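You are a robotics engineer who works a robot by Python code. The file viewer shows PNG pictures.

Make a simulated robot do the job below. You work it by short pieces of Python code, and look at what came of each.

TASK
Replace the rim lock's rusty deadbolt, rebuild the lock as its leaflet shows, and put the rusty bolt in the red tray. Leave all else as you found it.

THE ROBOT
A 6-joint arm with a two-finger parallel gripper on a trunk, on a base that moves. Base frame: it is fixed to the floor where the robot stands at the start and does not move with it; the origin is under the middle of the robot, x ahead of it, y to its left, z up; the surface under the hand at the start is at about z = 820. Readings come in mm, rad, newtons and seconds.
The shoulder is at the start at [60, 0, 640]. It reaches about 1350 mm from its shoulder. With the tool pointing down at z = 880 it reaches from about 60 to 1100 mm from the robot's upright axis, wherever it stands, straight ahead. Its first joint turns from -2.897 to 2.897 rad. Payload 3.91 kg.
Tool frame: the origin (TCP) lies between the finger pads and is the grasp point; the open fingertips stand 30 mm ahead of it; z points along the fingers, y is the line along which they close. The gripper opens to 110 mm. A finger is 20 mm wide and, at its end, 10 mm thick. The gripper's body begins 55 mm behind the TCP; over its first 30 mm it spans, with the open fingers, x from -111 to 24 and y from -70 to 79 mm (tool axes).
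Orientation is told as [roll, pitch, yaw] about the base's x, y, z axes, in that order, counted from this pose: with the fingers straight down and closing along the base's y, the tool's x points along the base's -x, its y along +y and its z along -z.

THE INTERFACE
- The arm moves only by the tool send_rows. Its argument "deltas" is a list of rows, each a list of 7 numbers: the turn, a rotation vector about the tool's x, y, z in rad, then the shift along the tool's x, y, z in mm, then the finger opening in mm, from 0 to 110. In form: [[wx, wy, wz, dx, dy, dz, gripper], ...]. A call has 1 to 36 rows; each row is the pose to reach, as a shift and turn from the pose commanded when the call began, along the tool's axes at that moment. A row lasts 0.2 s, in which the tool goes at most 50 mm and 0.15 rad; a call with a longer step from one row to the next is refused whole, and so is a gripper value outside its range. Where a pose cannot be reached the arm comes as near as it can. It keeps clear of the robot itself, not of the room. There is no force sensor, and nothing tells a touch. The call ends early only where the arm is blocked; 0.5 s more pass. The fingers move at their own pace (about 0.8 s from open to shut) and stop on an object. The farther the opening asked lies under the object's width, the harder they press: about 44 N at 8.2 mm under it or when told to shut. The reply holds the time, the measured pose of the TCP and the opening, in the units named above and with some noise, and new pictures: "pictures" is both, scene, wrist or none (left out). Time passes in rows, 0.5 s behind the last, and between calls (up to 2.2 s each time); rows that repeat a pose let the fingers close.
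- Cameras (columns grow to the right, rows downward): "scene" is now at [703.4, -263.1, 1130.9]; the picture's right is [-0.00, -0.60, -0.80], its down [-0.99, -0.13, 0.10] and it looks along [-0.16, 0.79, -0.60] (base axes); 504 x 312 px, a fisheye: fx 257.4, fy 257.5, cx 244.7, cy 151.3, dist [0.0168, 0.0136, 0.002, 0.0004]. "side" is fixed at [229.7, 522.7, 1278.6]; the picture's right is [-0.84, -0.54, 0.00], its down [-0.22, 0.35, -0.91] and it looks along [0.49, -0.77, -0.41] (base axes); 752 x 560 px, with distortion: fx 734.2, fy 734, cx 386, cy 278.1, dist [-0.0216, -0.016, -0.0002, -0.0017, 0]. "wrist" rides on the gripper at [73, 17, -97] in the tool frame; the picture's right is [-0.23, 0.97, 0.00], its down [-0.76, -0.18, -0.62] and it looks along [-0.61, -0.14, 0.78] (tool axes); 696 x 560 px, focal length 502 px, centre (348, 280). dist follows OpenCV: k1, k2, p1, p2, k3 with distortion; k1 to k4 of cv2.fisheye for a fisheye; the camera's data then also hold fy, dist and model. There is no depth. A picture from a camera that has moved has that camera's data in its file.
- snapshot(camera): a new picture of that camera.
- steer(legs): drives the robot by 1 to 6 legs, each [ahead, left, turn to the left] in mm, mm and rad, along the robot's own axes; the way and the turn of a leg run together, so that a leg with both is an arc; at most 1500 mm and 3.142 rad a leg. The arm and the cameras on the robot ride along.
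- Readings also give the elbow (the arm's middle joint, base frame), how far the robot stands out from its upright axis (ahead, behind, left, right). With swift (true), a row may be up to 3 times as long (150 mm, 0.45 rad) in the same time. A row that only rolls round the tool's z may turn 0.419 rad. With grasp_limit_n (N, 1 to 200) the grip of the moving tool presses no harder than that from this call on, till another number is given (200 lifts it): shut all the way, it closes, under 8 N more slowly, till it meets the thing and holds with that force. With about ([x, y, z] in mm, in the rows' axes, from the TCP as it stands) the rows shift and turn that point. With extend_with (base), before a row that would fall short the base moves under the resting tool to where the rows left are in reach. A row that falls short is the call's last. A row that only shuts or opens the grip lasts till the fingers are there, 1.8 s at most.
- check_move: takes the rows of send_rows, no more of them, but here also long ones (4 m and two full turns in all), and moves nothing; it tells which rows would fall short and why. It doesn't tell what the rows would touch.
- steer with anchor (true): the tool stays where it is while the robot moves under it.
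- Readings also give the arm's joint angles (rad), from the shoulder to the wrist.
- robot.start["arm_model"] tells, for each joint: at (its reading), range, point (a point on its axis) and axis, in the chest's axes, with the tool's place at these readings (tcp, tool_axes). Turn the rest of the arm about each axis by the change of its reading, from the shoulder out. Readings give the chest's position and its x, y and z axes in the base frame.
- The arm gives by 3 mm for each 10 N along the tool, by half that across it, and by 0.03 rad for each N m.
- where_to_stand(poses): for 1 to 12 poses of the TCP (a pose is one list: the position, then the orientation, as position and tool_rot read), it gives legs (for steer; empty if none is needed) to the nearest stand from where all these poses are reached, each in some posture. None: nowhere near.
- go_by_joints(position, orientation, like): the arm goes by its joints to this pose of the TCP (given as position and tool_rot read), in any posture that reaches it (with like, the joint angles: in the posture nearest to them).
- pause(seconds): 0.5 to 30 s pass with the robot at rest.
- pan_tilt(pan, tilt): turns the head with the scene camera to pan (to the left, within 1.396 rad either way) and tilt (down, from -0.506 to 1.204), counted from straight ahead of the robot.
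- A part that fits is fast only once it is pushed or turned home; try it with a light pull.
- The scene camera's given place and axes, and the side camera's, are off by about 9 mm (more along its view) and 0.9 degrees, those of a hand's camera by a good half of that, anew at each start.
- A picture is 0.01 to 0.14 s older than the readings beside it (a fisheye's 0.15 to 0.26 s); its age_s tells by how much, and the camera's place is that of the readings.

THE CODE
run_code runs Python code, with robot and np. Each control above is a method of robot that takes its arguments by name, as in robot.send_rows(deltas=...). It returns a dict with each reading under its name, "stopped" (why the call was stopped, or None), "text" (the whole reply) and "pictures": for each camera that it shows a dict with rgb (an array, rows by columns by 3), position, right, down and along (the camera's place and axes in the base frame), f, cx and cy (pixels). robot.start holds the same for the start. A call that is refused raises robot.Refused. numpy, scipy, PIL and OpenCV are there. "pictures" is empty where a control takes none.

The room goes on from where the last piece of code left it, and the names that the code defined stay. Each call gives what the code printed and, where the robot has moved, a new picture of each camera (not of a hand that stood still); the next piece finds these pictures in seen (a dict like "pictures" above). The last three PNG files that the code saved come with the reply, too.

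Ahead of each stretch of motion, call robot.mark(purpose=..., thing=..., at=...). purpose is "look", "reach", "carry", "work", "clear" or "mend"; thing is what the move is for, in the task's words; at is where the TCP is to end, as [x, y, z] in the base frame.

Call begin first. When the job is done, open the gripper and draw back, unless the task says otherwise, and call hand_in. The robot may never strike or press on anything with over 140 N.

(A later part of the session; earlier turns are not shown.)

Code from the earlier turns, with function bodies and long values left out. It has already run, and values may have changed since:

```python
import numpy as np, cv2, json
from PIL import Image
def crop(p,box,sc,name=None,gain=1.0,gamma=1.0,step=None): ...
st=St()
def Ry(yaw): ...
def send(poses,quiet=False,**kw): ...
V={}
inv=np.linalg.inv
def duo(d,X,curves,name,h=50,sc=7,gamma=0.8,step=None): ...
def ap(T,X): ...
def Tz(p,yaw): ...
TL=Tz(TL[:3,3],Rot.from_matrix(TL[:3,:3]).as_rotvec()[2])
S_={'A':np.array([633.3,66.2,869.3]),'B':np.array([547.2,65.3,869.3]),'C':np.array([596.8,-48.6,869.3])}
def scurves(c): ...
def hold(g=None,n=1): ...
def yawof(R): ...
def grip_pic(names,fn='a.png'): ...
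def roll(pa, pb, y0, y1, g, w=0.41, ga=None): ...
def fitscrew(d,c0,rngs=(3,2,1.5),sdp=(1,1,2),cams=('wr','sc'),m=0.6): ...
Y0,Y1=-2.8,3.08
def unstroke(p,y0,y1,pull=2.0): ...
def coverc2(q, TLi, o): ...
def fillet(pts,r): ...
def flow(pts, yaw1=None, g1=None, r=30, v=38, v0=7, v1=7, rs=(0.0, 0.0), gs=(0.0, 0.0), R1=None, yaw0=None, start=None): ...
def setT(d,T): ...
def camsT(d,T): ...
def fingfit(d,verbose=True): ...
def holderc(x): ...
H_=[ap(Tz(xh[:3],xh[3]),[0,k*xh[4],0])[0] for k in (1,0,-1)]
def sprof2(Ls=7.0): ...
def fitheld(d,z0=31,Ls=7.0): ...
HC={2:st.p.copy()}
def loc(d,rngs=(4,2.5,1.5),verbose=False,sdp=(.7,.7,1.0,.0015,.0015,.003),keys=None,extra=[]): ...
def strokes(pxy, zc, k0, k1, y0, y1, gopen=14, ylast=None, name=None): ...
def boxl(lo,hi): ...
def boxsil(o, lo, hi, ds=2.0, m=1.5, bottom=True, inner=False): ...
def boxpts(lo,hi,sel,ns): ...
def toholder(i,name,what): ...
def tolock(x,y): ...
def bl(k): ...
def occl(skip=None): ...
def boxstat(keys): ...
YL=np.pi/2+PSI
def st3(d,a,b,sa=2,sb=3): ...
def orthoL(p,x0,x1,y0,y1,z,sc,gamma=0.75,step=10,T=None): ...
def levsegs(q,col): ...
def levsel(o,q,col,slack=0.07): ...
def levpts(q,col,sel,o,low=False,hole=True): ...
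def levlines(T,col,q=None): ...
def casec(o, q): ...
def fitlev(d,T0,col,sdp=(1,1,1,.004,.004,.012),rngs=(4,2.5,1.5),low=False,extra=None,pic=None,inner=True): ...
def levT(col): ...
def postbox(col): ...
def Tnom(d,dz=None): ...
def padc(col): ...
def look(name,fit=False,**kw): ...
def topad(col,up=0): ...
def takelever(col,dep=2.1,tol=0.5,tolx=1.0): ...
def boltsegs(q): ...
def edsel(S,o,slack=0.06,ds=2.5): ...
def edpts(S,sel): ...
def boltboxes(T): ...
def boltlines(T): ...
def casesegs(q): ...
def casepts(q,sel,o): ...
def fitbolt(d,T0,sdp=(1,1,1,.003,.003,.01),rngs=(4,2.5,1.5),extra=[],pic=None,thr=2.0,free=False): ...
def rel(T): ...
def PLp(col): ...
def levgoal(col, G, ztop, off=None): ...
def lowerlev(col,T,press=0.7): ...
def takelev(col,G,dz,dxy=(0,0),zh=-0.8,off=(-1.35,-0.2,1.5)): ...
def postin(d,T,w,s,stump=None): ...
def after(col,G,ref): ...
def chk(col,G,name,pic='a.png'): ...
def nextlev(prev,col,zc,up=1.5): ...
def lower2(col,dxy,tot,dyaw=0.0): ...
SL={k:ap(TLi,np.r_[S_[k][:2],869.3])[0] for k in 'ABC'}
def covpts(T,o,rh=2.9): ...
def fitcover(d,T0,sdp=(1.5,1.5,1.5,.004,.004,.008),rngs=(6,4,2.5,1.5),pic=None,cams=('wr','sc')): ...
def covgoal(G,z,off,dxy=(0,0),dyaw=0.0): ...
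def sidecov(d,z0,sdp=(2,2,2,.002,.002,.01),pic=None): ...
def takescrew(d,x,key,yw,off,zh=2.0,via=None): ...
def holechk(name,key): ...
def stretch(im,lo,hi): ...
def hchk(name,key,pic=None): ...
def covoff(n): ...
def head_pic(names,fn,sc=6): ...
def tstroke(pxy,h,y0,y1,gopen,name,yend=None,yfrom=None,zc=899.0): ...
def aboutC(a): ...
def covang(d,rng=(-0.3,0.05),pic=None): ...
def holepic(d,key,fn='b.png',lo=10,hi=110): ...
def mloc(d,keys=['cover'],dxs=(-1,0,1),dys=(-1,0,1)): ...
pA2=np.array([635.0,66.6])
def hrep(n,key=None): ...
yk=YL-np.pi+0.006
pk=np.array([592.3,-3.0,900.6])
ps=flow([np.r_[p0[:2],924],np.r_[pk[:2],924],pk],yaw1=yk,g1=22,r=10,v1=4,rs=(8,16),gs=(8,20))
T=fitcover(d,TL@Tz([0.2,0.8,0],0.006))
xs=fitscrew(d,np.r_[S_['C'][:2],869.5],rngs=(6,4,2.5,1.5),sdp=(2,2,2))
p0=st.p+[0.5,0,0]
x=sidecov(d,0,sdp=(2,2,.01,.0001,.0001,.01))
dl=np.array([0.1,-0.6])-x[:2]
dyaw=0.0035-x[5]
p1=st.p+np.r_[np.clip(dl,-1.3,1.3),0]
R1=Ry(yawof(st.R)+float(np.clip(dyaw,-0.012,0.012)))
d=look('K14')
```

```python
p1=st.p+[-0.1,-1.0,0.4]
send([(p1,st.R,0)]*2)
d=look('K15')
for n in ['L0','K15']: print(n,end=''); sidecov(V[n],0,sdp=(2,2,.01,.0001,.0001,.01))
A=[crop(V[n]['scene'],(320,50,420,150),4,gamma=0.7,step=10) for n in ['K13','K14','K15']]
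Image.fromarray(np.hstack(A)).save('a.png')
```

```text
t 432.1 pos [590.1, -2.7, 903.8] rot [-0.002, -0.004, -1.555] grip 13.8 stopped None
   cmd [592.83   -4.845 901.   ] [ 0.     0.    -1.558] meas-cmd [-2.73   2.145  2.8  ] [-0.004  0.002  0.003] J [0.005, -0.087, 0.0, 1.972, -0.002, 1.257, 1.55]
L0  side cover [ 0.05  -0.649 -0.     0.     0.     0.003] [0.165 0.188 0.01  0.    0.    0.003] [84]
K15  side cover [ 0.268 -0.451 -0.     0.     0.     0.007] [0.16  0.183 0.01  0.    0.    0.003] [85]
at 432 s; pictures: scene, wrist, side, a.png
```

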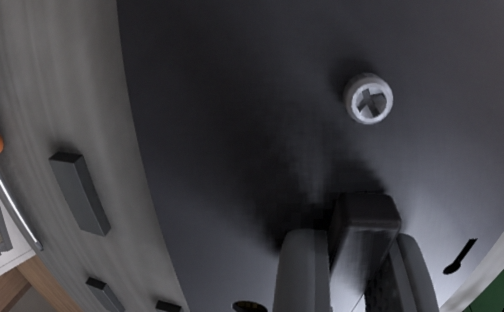

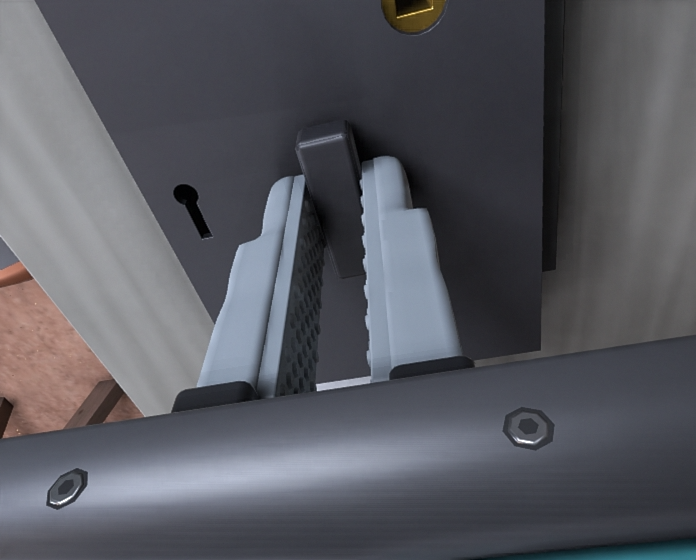

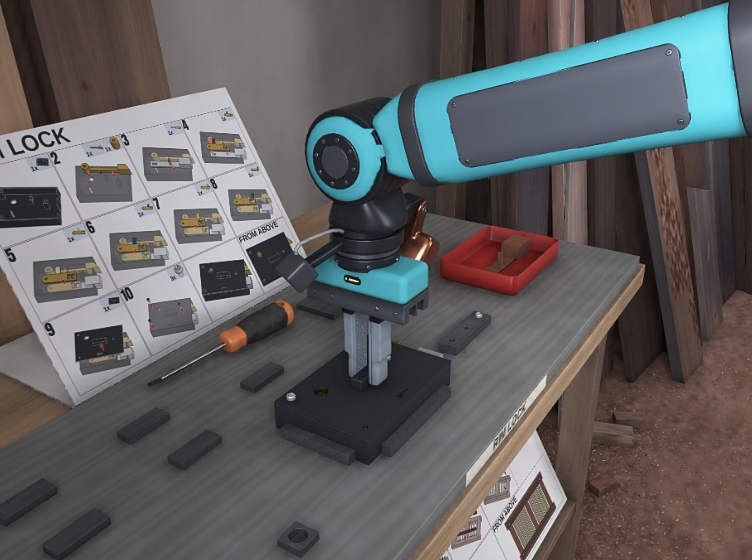

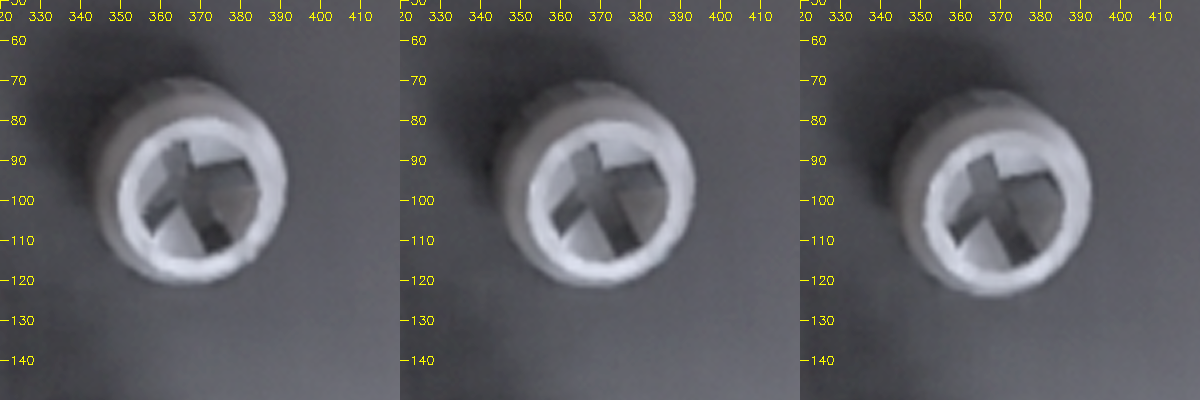

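```python
robot.mark(purpose='clear',thing='cover',at=list(st.p+[0,0,25]))
p0=st.p.copy(); send(hold(24),quiet=True)
ph=np.array([HC[2][0]+0.2,HC[2][1]-0.3,879.9])
robot.mark(purpose='reach',thing='cover screw',at=list(ph))
ps=flow([np.r_[p0[:2],928],np.r_[ph[:2],920],ph],yaw1=0.0,g1=17,r=18,v1=4,rs=(22,15),gs=(30,20))
send(ps+ps[-1:])
d=look('S2'); x=fitscrew(d,np.r_[H_[2][:2],850.0])
for n in ['L0','S2']: print(n,end=''); sidecov(V[n],0,sdp=(2,2,.01,.0001,.0001,.01))
duo(d,x,scurves(x),'a.png')
```

```text
t 436.6 pos [574.7, -223.5, 882.8] rot [0.001, 0.004, -0.002] grip 17.8 stopped None
   cmd [ 575.731 -224.429  879.9  ] [0. 0. 0.] meas-cmd [-1.031  0.929  2.9  ] [ 0.001  0.004 -0.002] J [0.412, -0.03, 0.0, 1.951, 0.0, 1.218, -0.412]
   screw [ 574.059 -223.805  849.675] in tool [ 0.143  1.224 31.126] n [44, 33]
L0  side cover [ 0.05  -0.649 -0.     0.     0.     0.003] [0.165 0.188 0.01  0.    0.    0.003] [84]
S2  side cover [ 0.187 -0.9   -0.    -0.     0.     0.007] [0.161 0.18  0.01  0.    0.    0.003] [84]
at 437 s; pictures: scene, wrist, side, a.png
```

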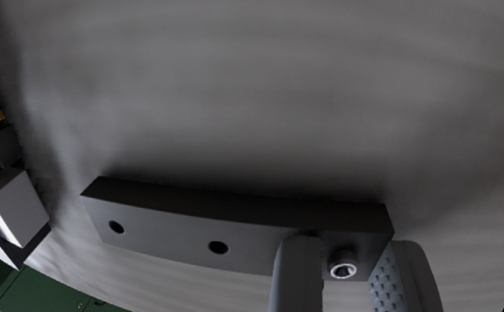

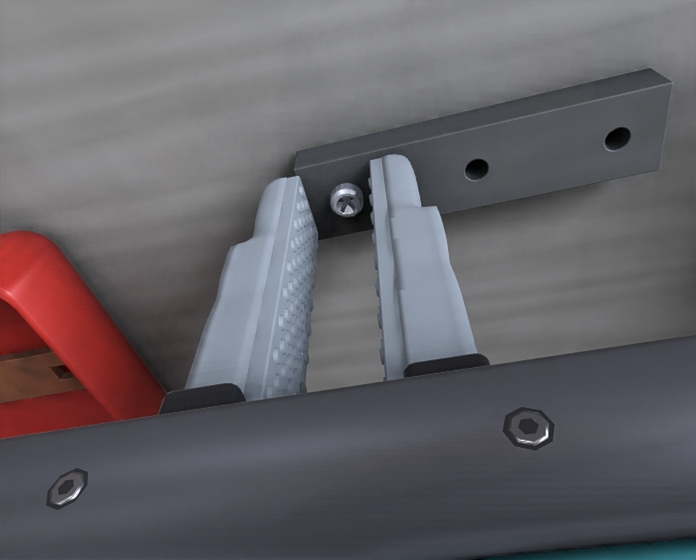

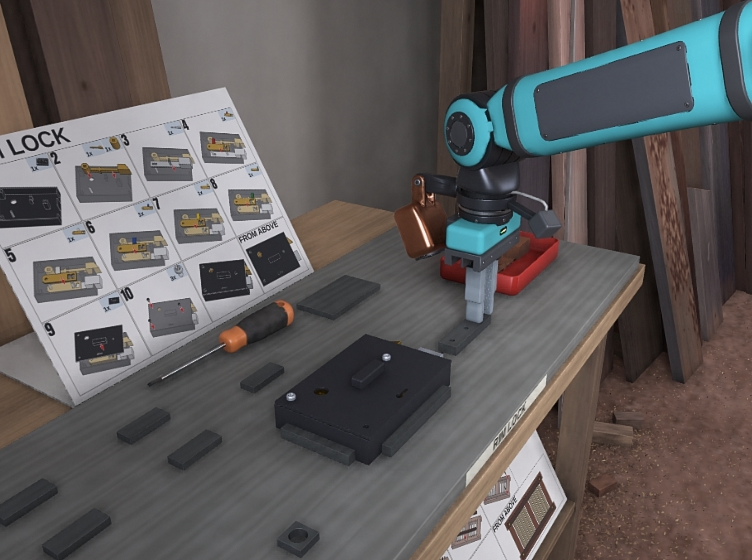

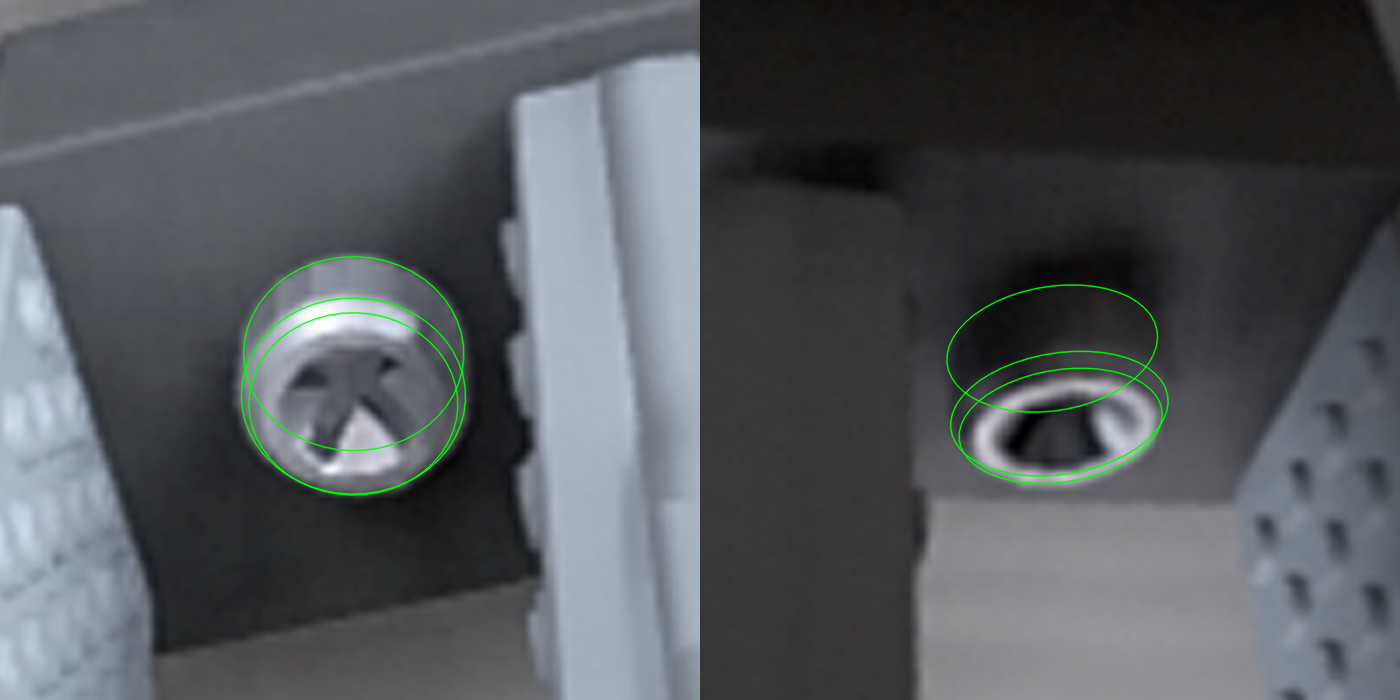

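```python
takescrew(d,x,'B',Y1,(-1.3,0.7,1.4))
d=look('SB1'); mloc(d); tip,cv_=fitheld(d); print(tip-np.r_[S_['B'][:2],869.3]); holepic(d,'B')
```

```text
grip 7.5
t 443.1 pos [547.5, 66.7, 909.5] rot [0.001, -0.003, 3.074] grip 7.5 stopped None
   cmd [548.673  65.121 907.9  ] [0.   0.   3.08] meas-cmd [-1.173  1.579  1.6  ] [-0.001  0.003 -0.006] J [-0.138, -0.157, 0.0, 2.026, -0.002, 1.271, -2.939]
   mloc true-cmd [-1.61  1.1   0.44] [0.003 0.002 3.076] [60, 71]
   held [-0.255 -0.089 31.516  0.013 -0.005  7.367] tip tool [-0.294 -0.182 38.883] tip [546.833  66.295 869.454] [21, 16, 24, 23]
[-0.54   0.974  0.154]
at 443 s; pictures: scene, wrist, side, c.png, b.png
```

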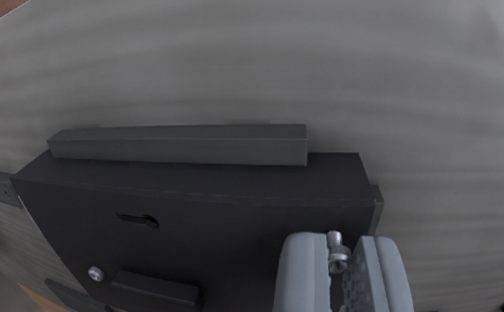

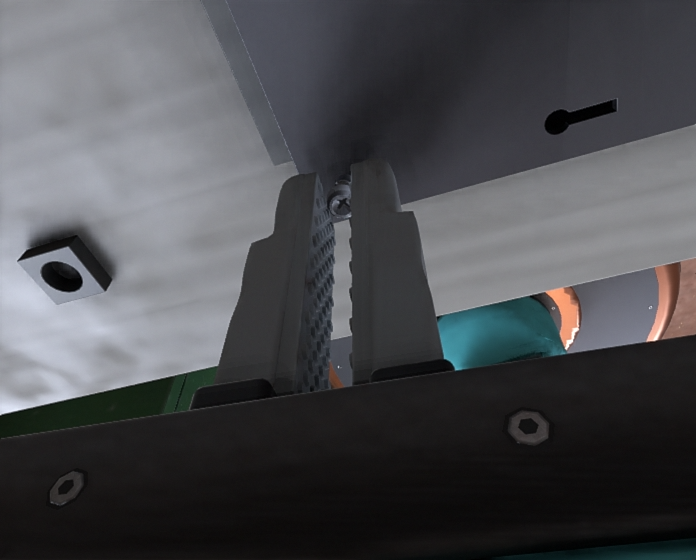

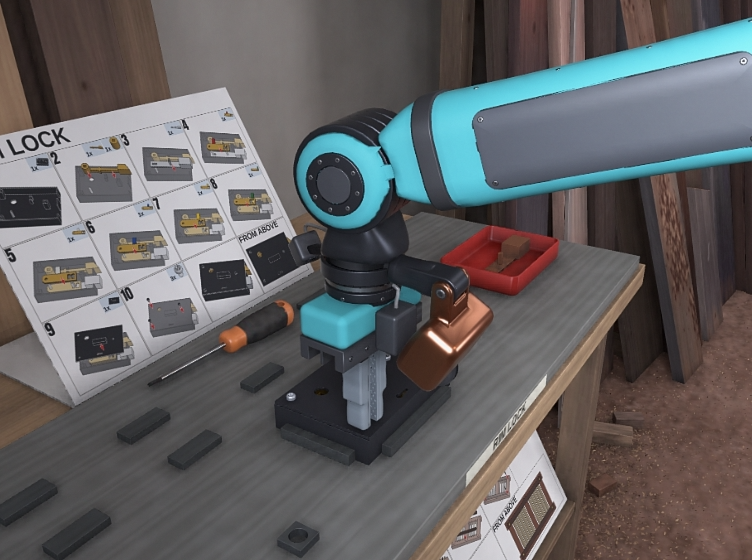

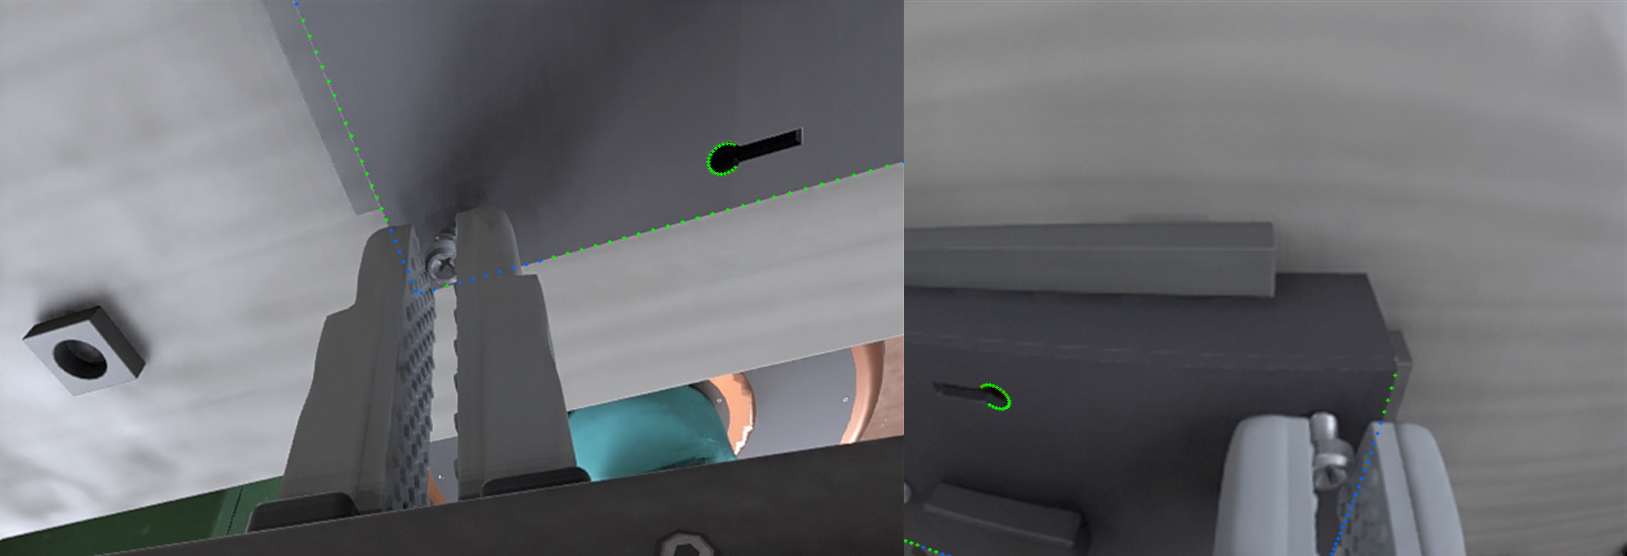

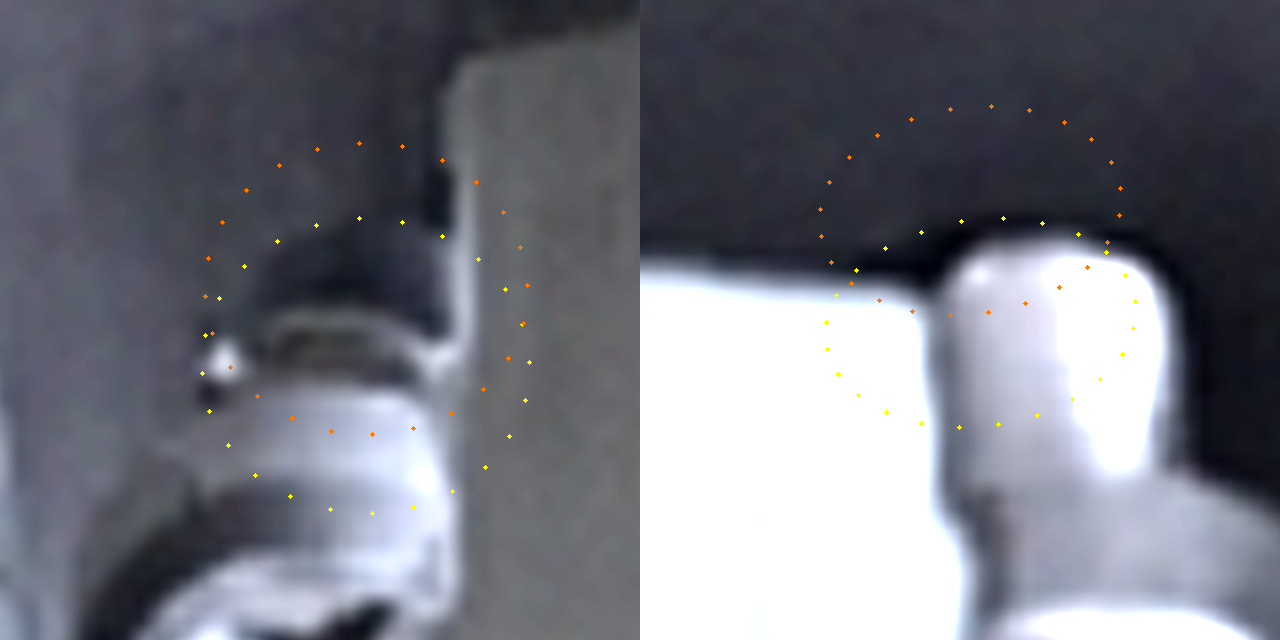

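```python
p0=st.p.copy(); pB2=p0[:2]+[0.65,-0.85]; Rq=st.R
send([(np.r_[pB2,z],Rq,0) for z in (908.0,907.3,906.0,904.7,904.0,904.0)])
d=look('SB2'); hrep('SB2','B'); grip_pic(['SB1','SB2'],'a.png')
```

```text
t 444.9 pos [546.9, 67.6, 905.3] rot [0.001, -0.003, 3.074] grip 7.5 stopped None
   cmd [549.323  64.271 904.   ] [0.   0.   3.08] meas-cmd [-2.423  3.329  1.3  ] [-0.001  0.003 -0.006] J [-0.138, -0.155, 0.0, 2.032, -0.002, 1.264, -2.939]
   mloc true-cmd [-1.62  1.89  0.51] [0.004 0.002 3.074] [59, 67]
   held [-0.178 -0.07  31.408 -0.033 -0.007  5.163] tip tool [-0.212  0.102 36.568] tip [547.565  65.924 867.942] [25, 12, 23, 16]
SB2    head base over cover 3.8 z_tool 31.41 [0.32 0.79]
at 445 s; pictures: scene, wrist, side, c.png, a.png
```

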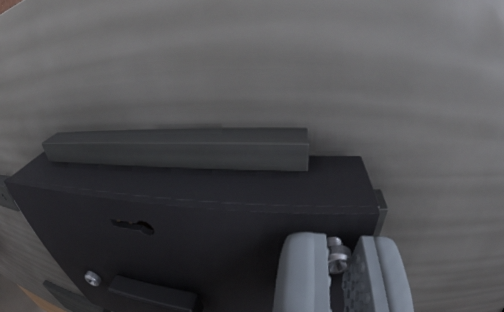

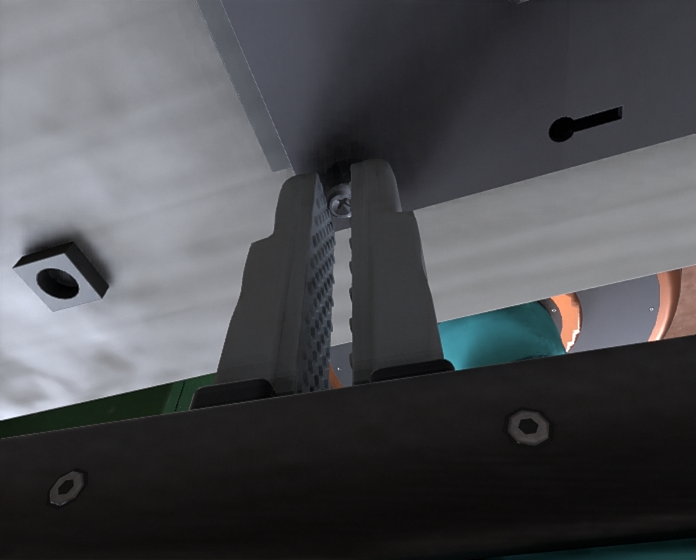

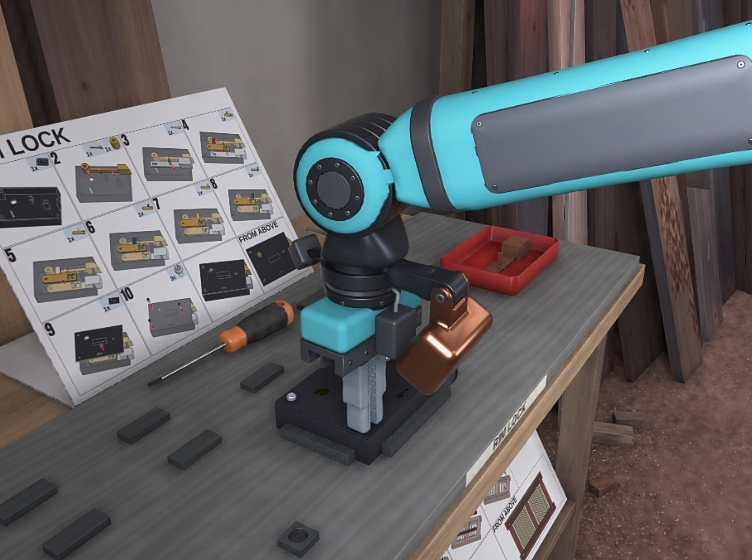

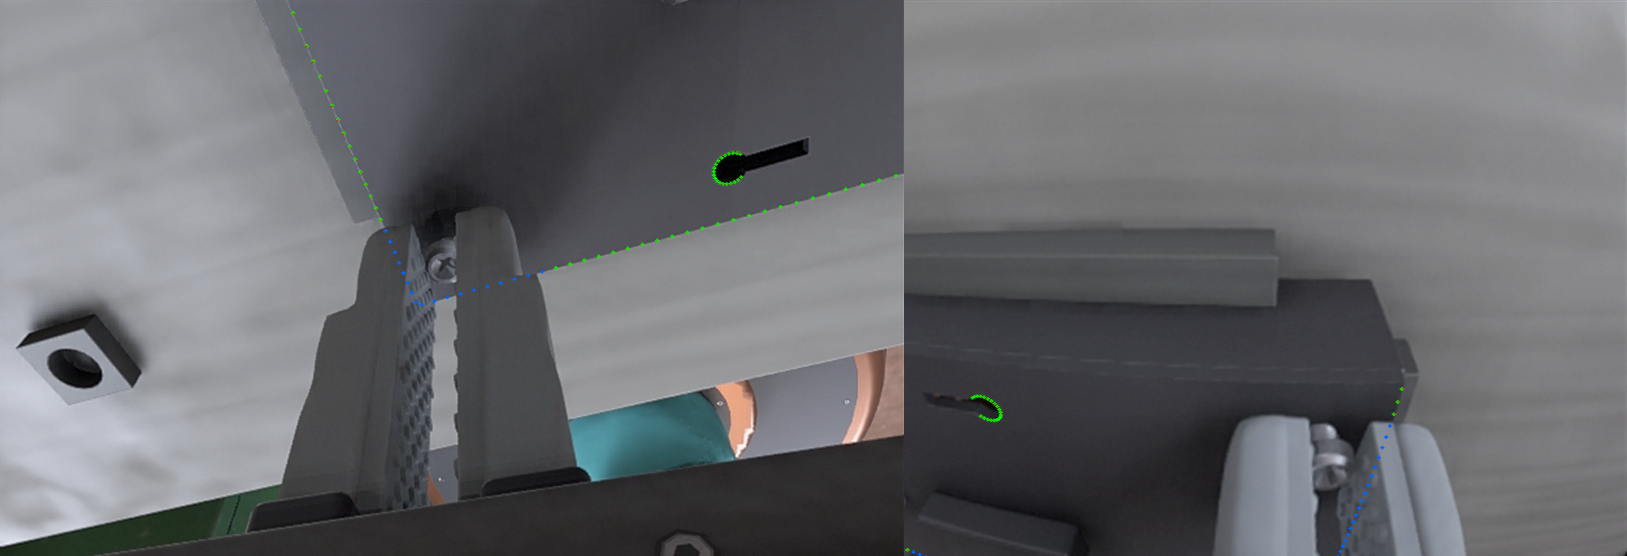

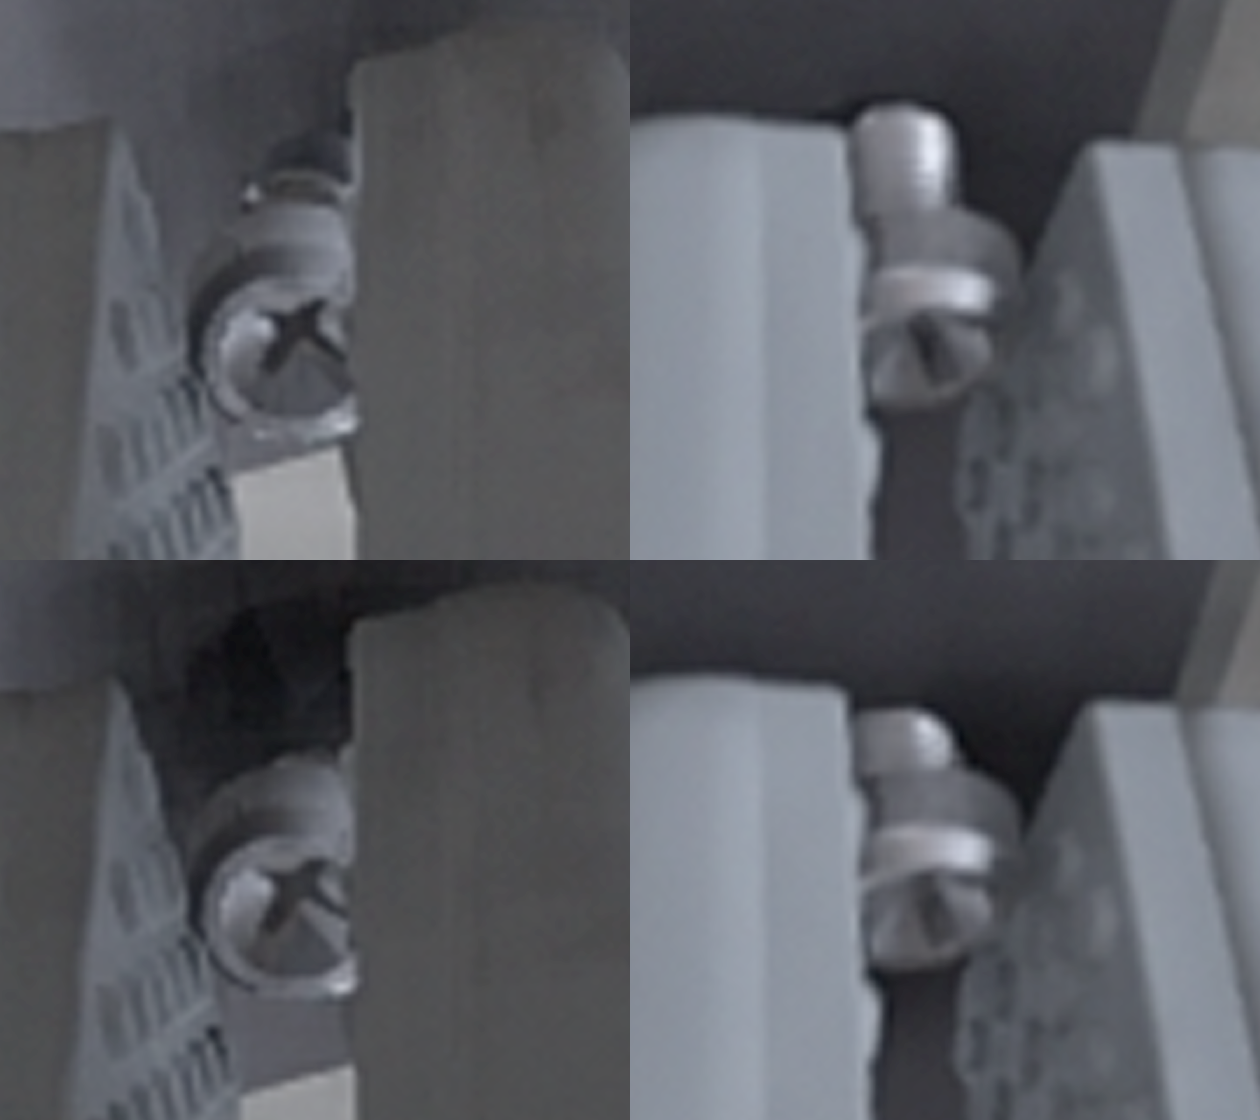

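```python
pB2=np.array([549.1,64.5])
robot.mark(purpose='work',thing='cover screw',at=[*pB2,901.5])
send([(np.r_[pB2,902.9],st.R,0),(np.r_[pB2,902.2],st.R,0)]+roll(np.r_[pB2,901.9],np.r_[pB2,901.6],Y1,Y0,0))
d=look('SB3'); hrep('SB3','B'); grip_pic(['SB2','SB3'],'a.png')
```

```text
t 449.2 pos [547.2, 67.4, 904.3] rot [-0.002, 0.003, -2.797] grip 7.5 stopped None
   cmd [549.1  64.5 901.6] [ 0.   0.  -2.8] meas-cmd [-1.9  2.9  2.7] [ 0.003 -0.002  0.003] J [-0.136, -0.155, 0.0, 2.033, 0.002, 1.258, 2.934]
   mloc true-cmd [-1.31  0.83  2.04] [ 0.001  0.003 -2.801] [51, 59]
   held [-0.245 -0.05  31.504 -0.059  0.003  7.277] tip tool [-0.223  0.381 38.768] tip [547.849  64.887 864.876] [23, 6, 22, 11]
SB3    head base over cover 2.84 z_tool 31.5 [ 0.37 -0.  ]
at 449 s; pictures: scene, wrist, side, c.png, a.png
```

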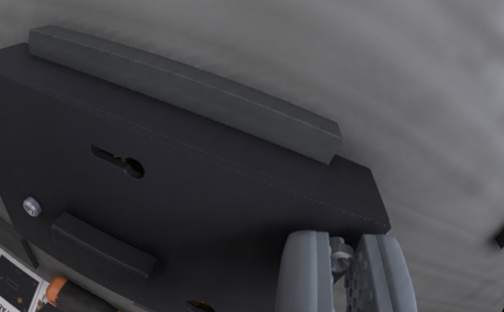

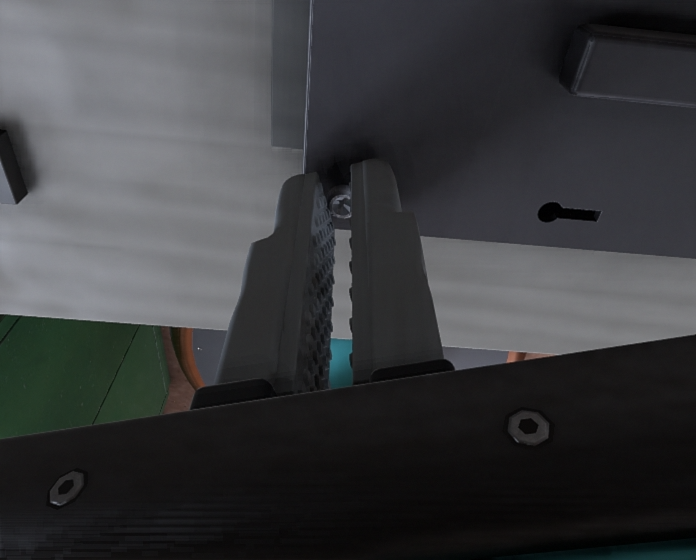

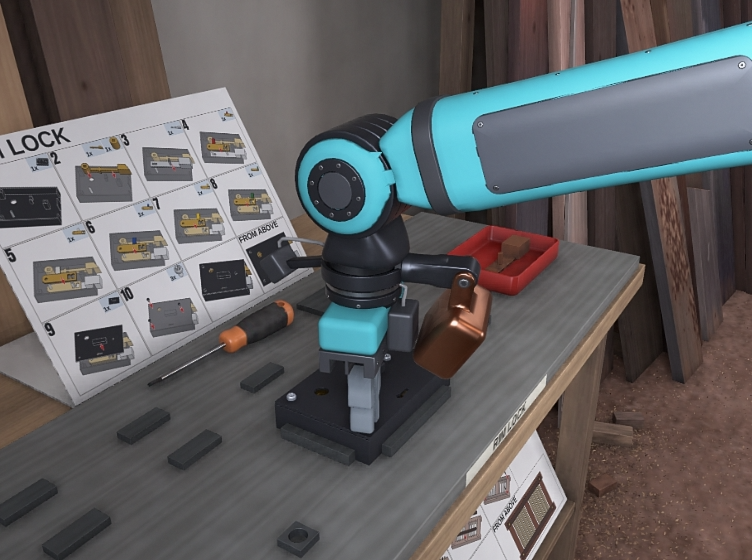

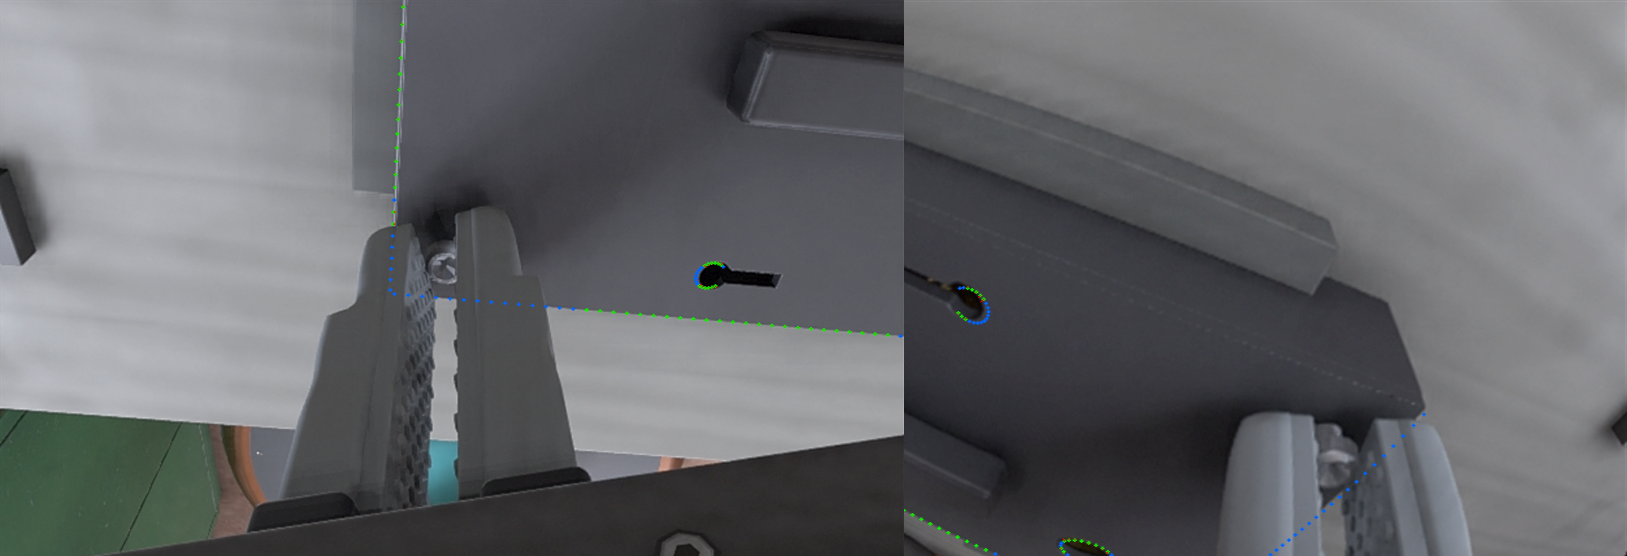

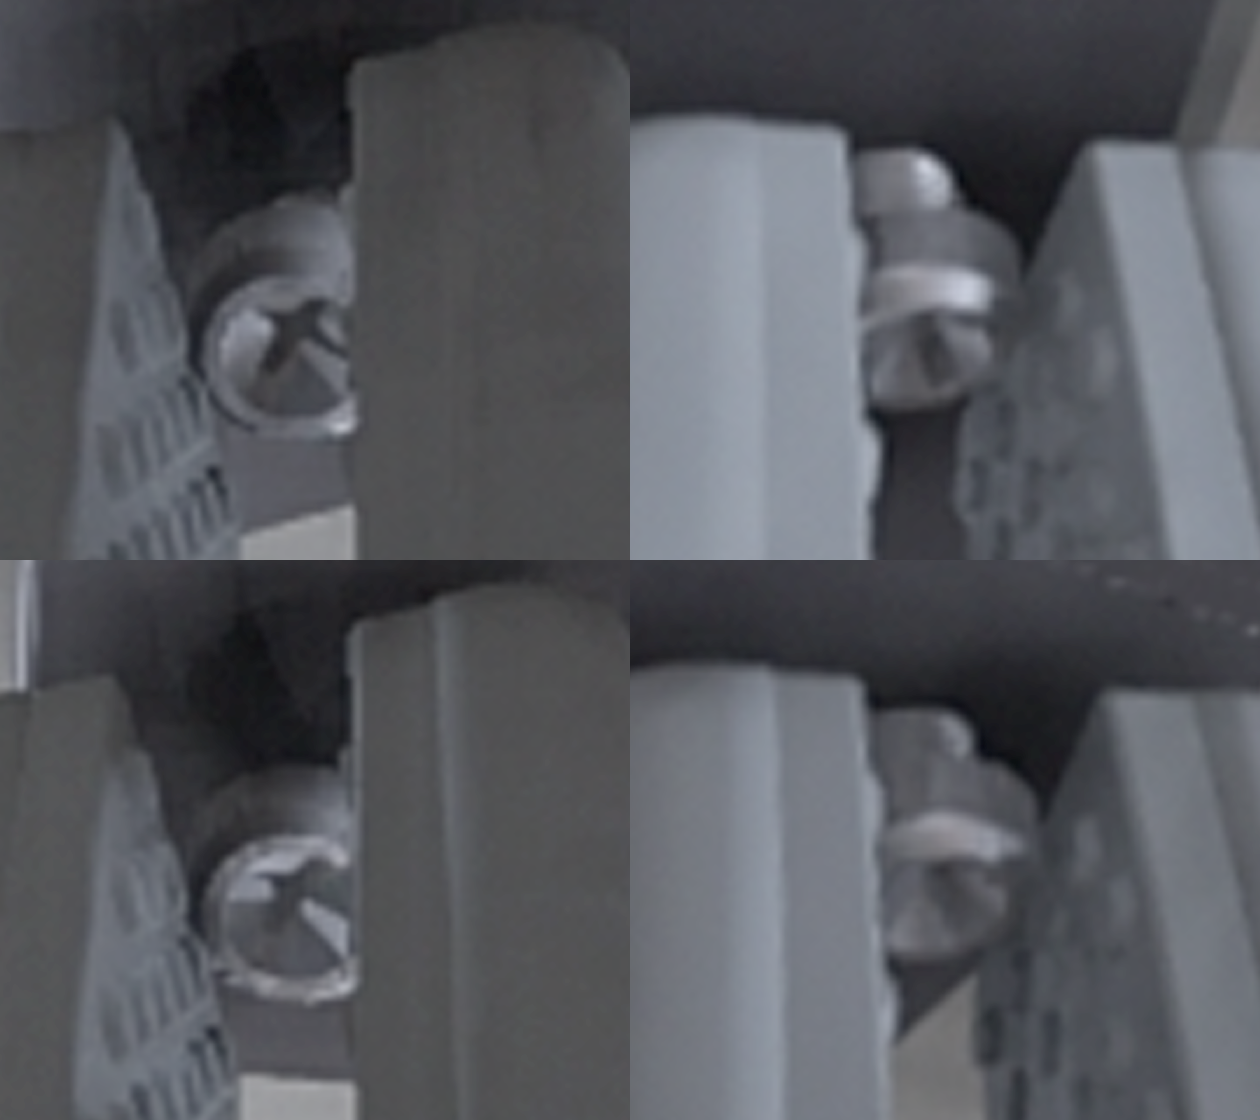

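```python
for k,h in [(2,3.1),(3,2.35),(4,1.6),(5,0.8)]:
    d=tstroke(pB2,h,Y0,Y1,14,'TB%d'%k,zc=899.6 if k<5 else 899.9)
for k in (2,3,4,5): hrep('TB%da'%k,'B')
hrep('TB5b','B')
head_pic(['TB3a','TB3b','TB4a','TB4b','TB5a','TB5b'],'a.png')
print('now',end=''); sidecov(d,0,sdp=(2,2,.01,.0001,.0001,.01))
```

```text
t 457.6 pos [547.1, 67.2, 902.9] rot [-0.001, 0.0, -2.801] grip 7.5 stopped None
   cmd [549.1   64.5  901.95] [ 0.   0.  -2.8] meas-cmd [-2.    2.7   0.95] [ 0.001  0.    -0.001] J [-0.134, -0.154, 0.0, 2.035, 0.002, 1.26, 2.934]
t 466.0 pos [547.2, 67.3, 902.5] rot [-0.001, -0.003, -2.802] grip 7.5 stopped None
   cmd [549.1  64.5 901.2] [ 0.   0.  -2.8] meas-cmd [-1.9  2.8  1.3] [-0.     0.003 -0.002] J [-0.136, -0.154, 0.0, 2.035, -0.002, 1.26, 2.937]
t 474.4 pos [546.6, 66.5, 901.4] rot [-0.003, 0.0, -2.801] grip 7.5 stopped None
   cmd [549.1   64.5  900.45] [ 0.   0.  -2.8] meas-cmd [-2.5   2.    0.95] [ 0.003  0.001 -0.001] J [-0.134, -0.154, 0.0, 2.039, 0.002, 1.257, 2.936]
t 482.8 pos [546.5, 66.5, 901.1] rot [0.0, -0.001, -2.799] grip 7.5 stopped None
   cmd [549.1   64.5  899.95] [ 0.   0.  -2.8] meas-cmd [-2.6   2.    1.15] [-0.     0.001  0.001] J [-0.134, -0.154, 0.0, 2.039, 0.0, 1.255, 2.934]
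   mloc true-cmd [-1.49  1.33 -0.04] [-0.     0.001  3.076] [58, 62]
   held [-0.151 -0.1   30.474  0.022  0.004  6.925] tip tool [-0.12  -0.251 37.397] tip [547.543  66.096 865.264] [25, 5, 24, 14]
TB2a    head base over cover 2.89 z_tool 30.47 [0.21 0.62]
   mloc true-cmd [-1.43  1.38  0.45] [0.001 0.002 3.074] [58, 62]
   held [-0.216 -0.158 30.785 -0.021 -0.002  6.846] tip tool [-0.231 -0.013 37.629] tip [547.508  65.852 864.77 ] [23, 9, 23, 14]
TB3a    head base over cover 2.31 z_tool 30.78 [0.24 0.68]
   mloc true-cmd [-1.49  1.49  0.24] [0.003 0.001 3.076] [58, 62]
   held [-0.313 -0.136 30.902  0.038 -0.004  7.112] tip tool [-0.34  -0.403 38.01 ] tip [547.339  66.302 863.429] [24, 11, 21, 4]
TB4a    head base over cover 1.24 z_tool 30.9 [0.06 0.73]
   mloc true-cmd [-1.72  0.88  0.05] [-0.     0.001  3.076] [58, 60]
   held [ 0.11  -0.188 30.732  0.022 -0.001  7.153] tip tool [ 0.104 -0.342 37.883] tip [547.544  65.729 862.864] [26, 10, 21, 6]
TB5a    head base over cover 0.72 z_tool 30.73 [0.25 0.25]
   mloc true-cmd [-1.08  0.84  0.38] [ 0.001  0.002 -2.806] [59, 59]
   held [ 0.044 -0.153 30.978 -0.025  0.003  6.934] tip tool [ 0.064  0.021 37.909] tip [548.162  65.335 862.418] [25, 9, 23, 8]
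TB5b    head base over cover 0.05 z_tool 30.98 [0.78 0.2 ]
now  side cover [-0.237 -0.689 -0.    -0.     0.     0.008] [0.223 0.226 0.01  0.    0.    0.004] [69]
at 483 s; pictures: scene, wrist, side, c.png, a.png
```

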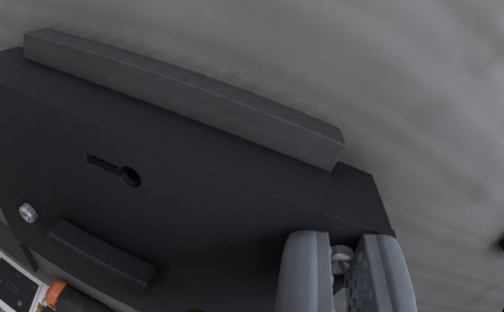

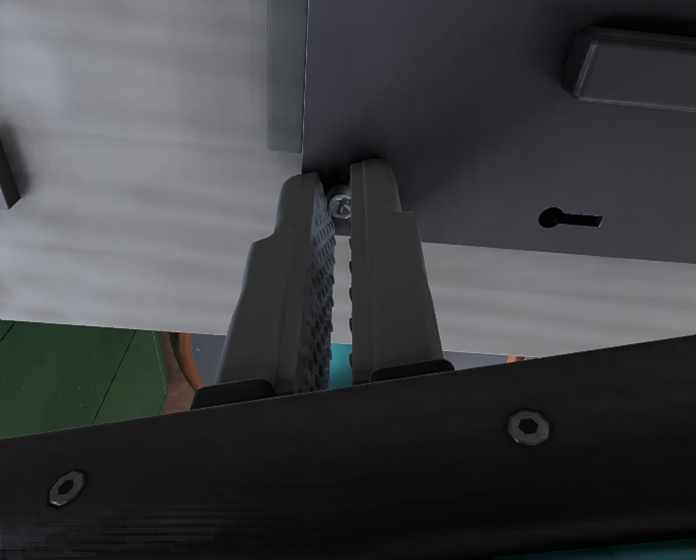

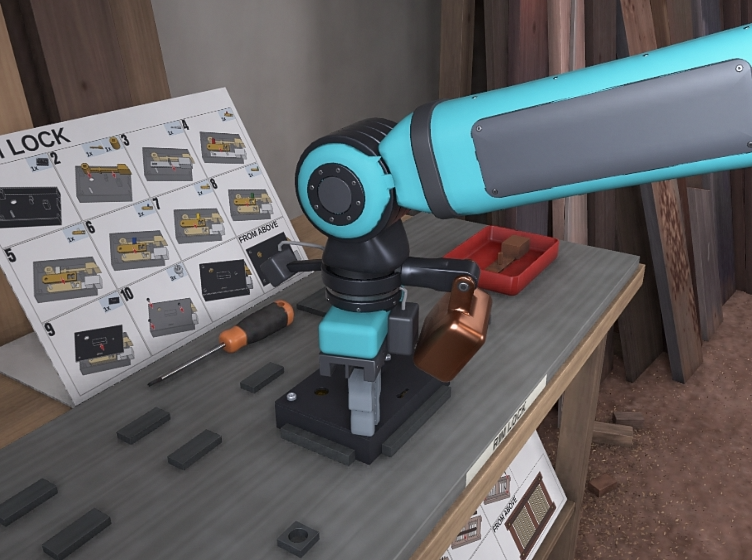

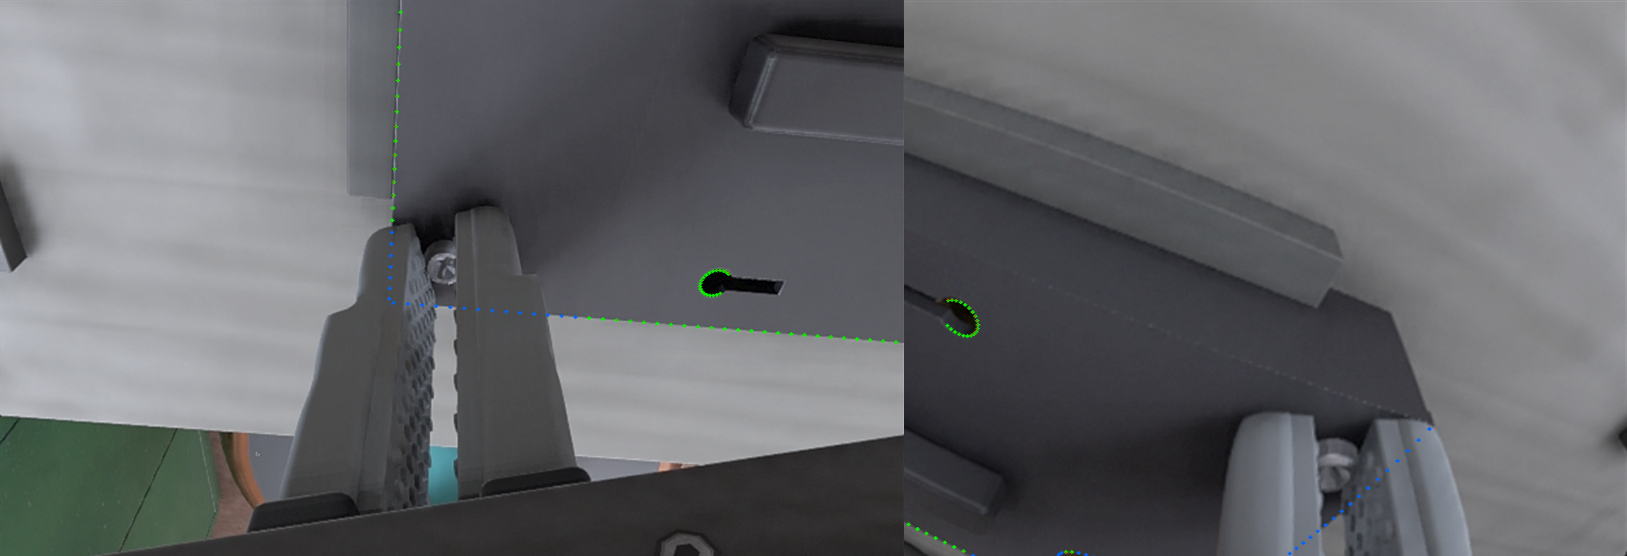

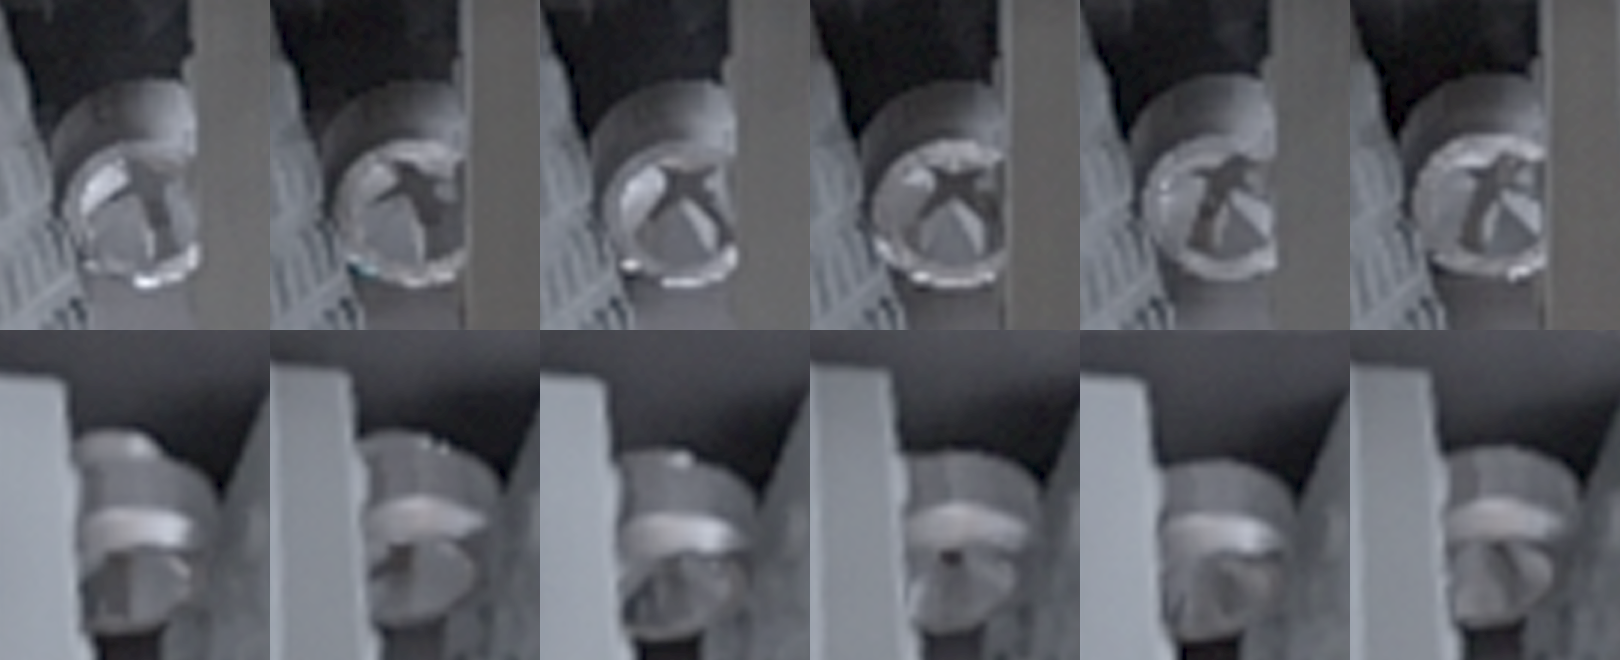

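```python
def slowroll(p,y0,y1,w=0.25):
    n=int(np.ceil(abs(y1-y0)/w)); return [(np.array(p,float),Ry(y0+(y1-y0)*i/n),0) for i in range(1,n+1)]
pa=np.r_[pB2[0]-0.1,pB2[1]+0.2,900.3]
send(hold(14)+roll(pa,pa,Y0,0.9,14)+[(pa,Ry(0.9),0)],quiet=True); look('TB6a')
send(slowroll(pa,0.9,-0.3)); look('TB6b')
send(slowroll(pa,-0.3,-1.5)); d=look('TB6c')
head_pic(['TB6a','TB6b','TB6c'],'a.png',sc=9)
print('now',end=''); sidecov(d,0,sdp=(2,2,.01,.0001,.0001,.01))
```

```text
t 488.0 pos [546.4, 66.4, 901.1] rot [-0.001, 0.0, -0.305] grip 7.5 stopped None
   cmd [549.   64.7 900.3] [ 0.   0.  -0.3] meas-cmd [-2.6  1.7  0.8] [-0.001  0.    -0.005] J [-0.136, -0.154, 0.0, 2.039, 0.0, 1.255, 0.438]
t 489.6 pos [546.4, 66.4, 901.1] rot [0.0, 0.002, -1.496] grip 7.7 stopped None
   cmd [549.   64.7 900.3] [ 0.   0.  -1.5] meas-cmd [-2.6  1.7  0.8] [0.002 0.    0.004] J [-0.136, -0.155, 0.0, 2.04, 0.0, 1.253, 1.632]
now  side cover [-0.543 -0.383 -0.    -0.     0.     0.01 ] [0.168 0.192 0.01  0.    0.    0.003] [81]
at 490 s; pictures: scene, wrist, side, a.png
```

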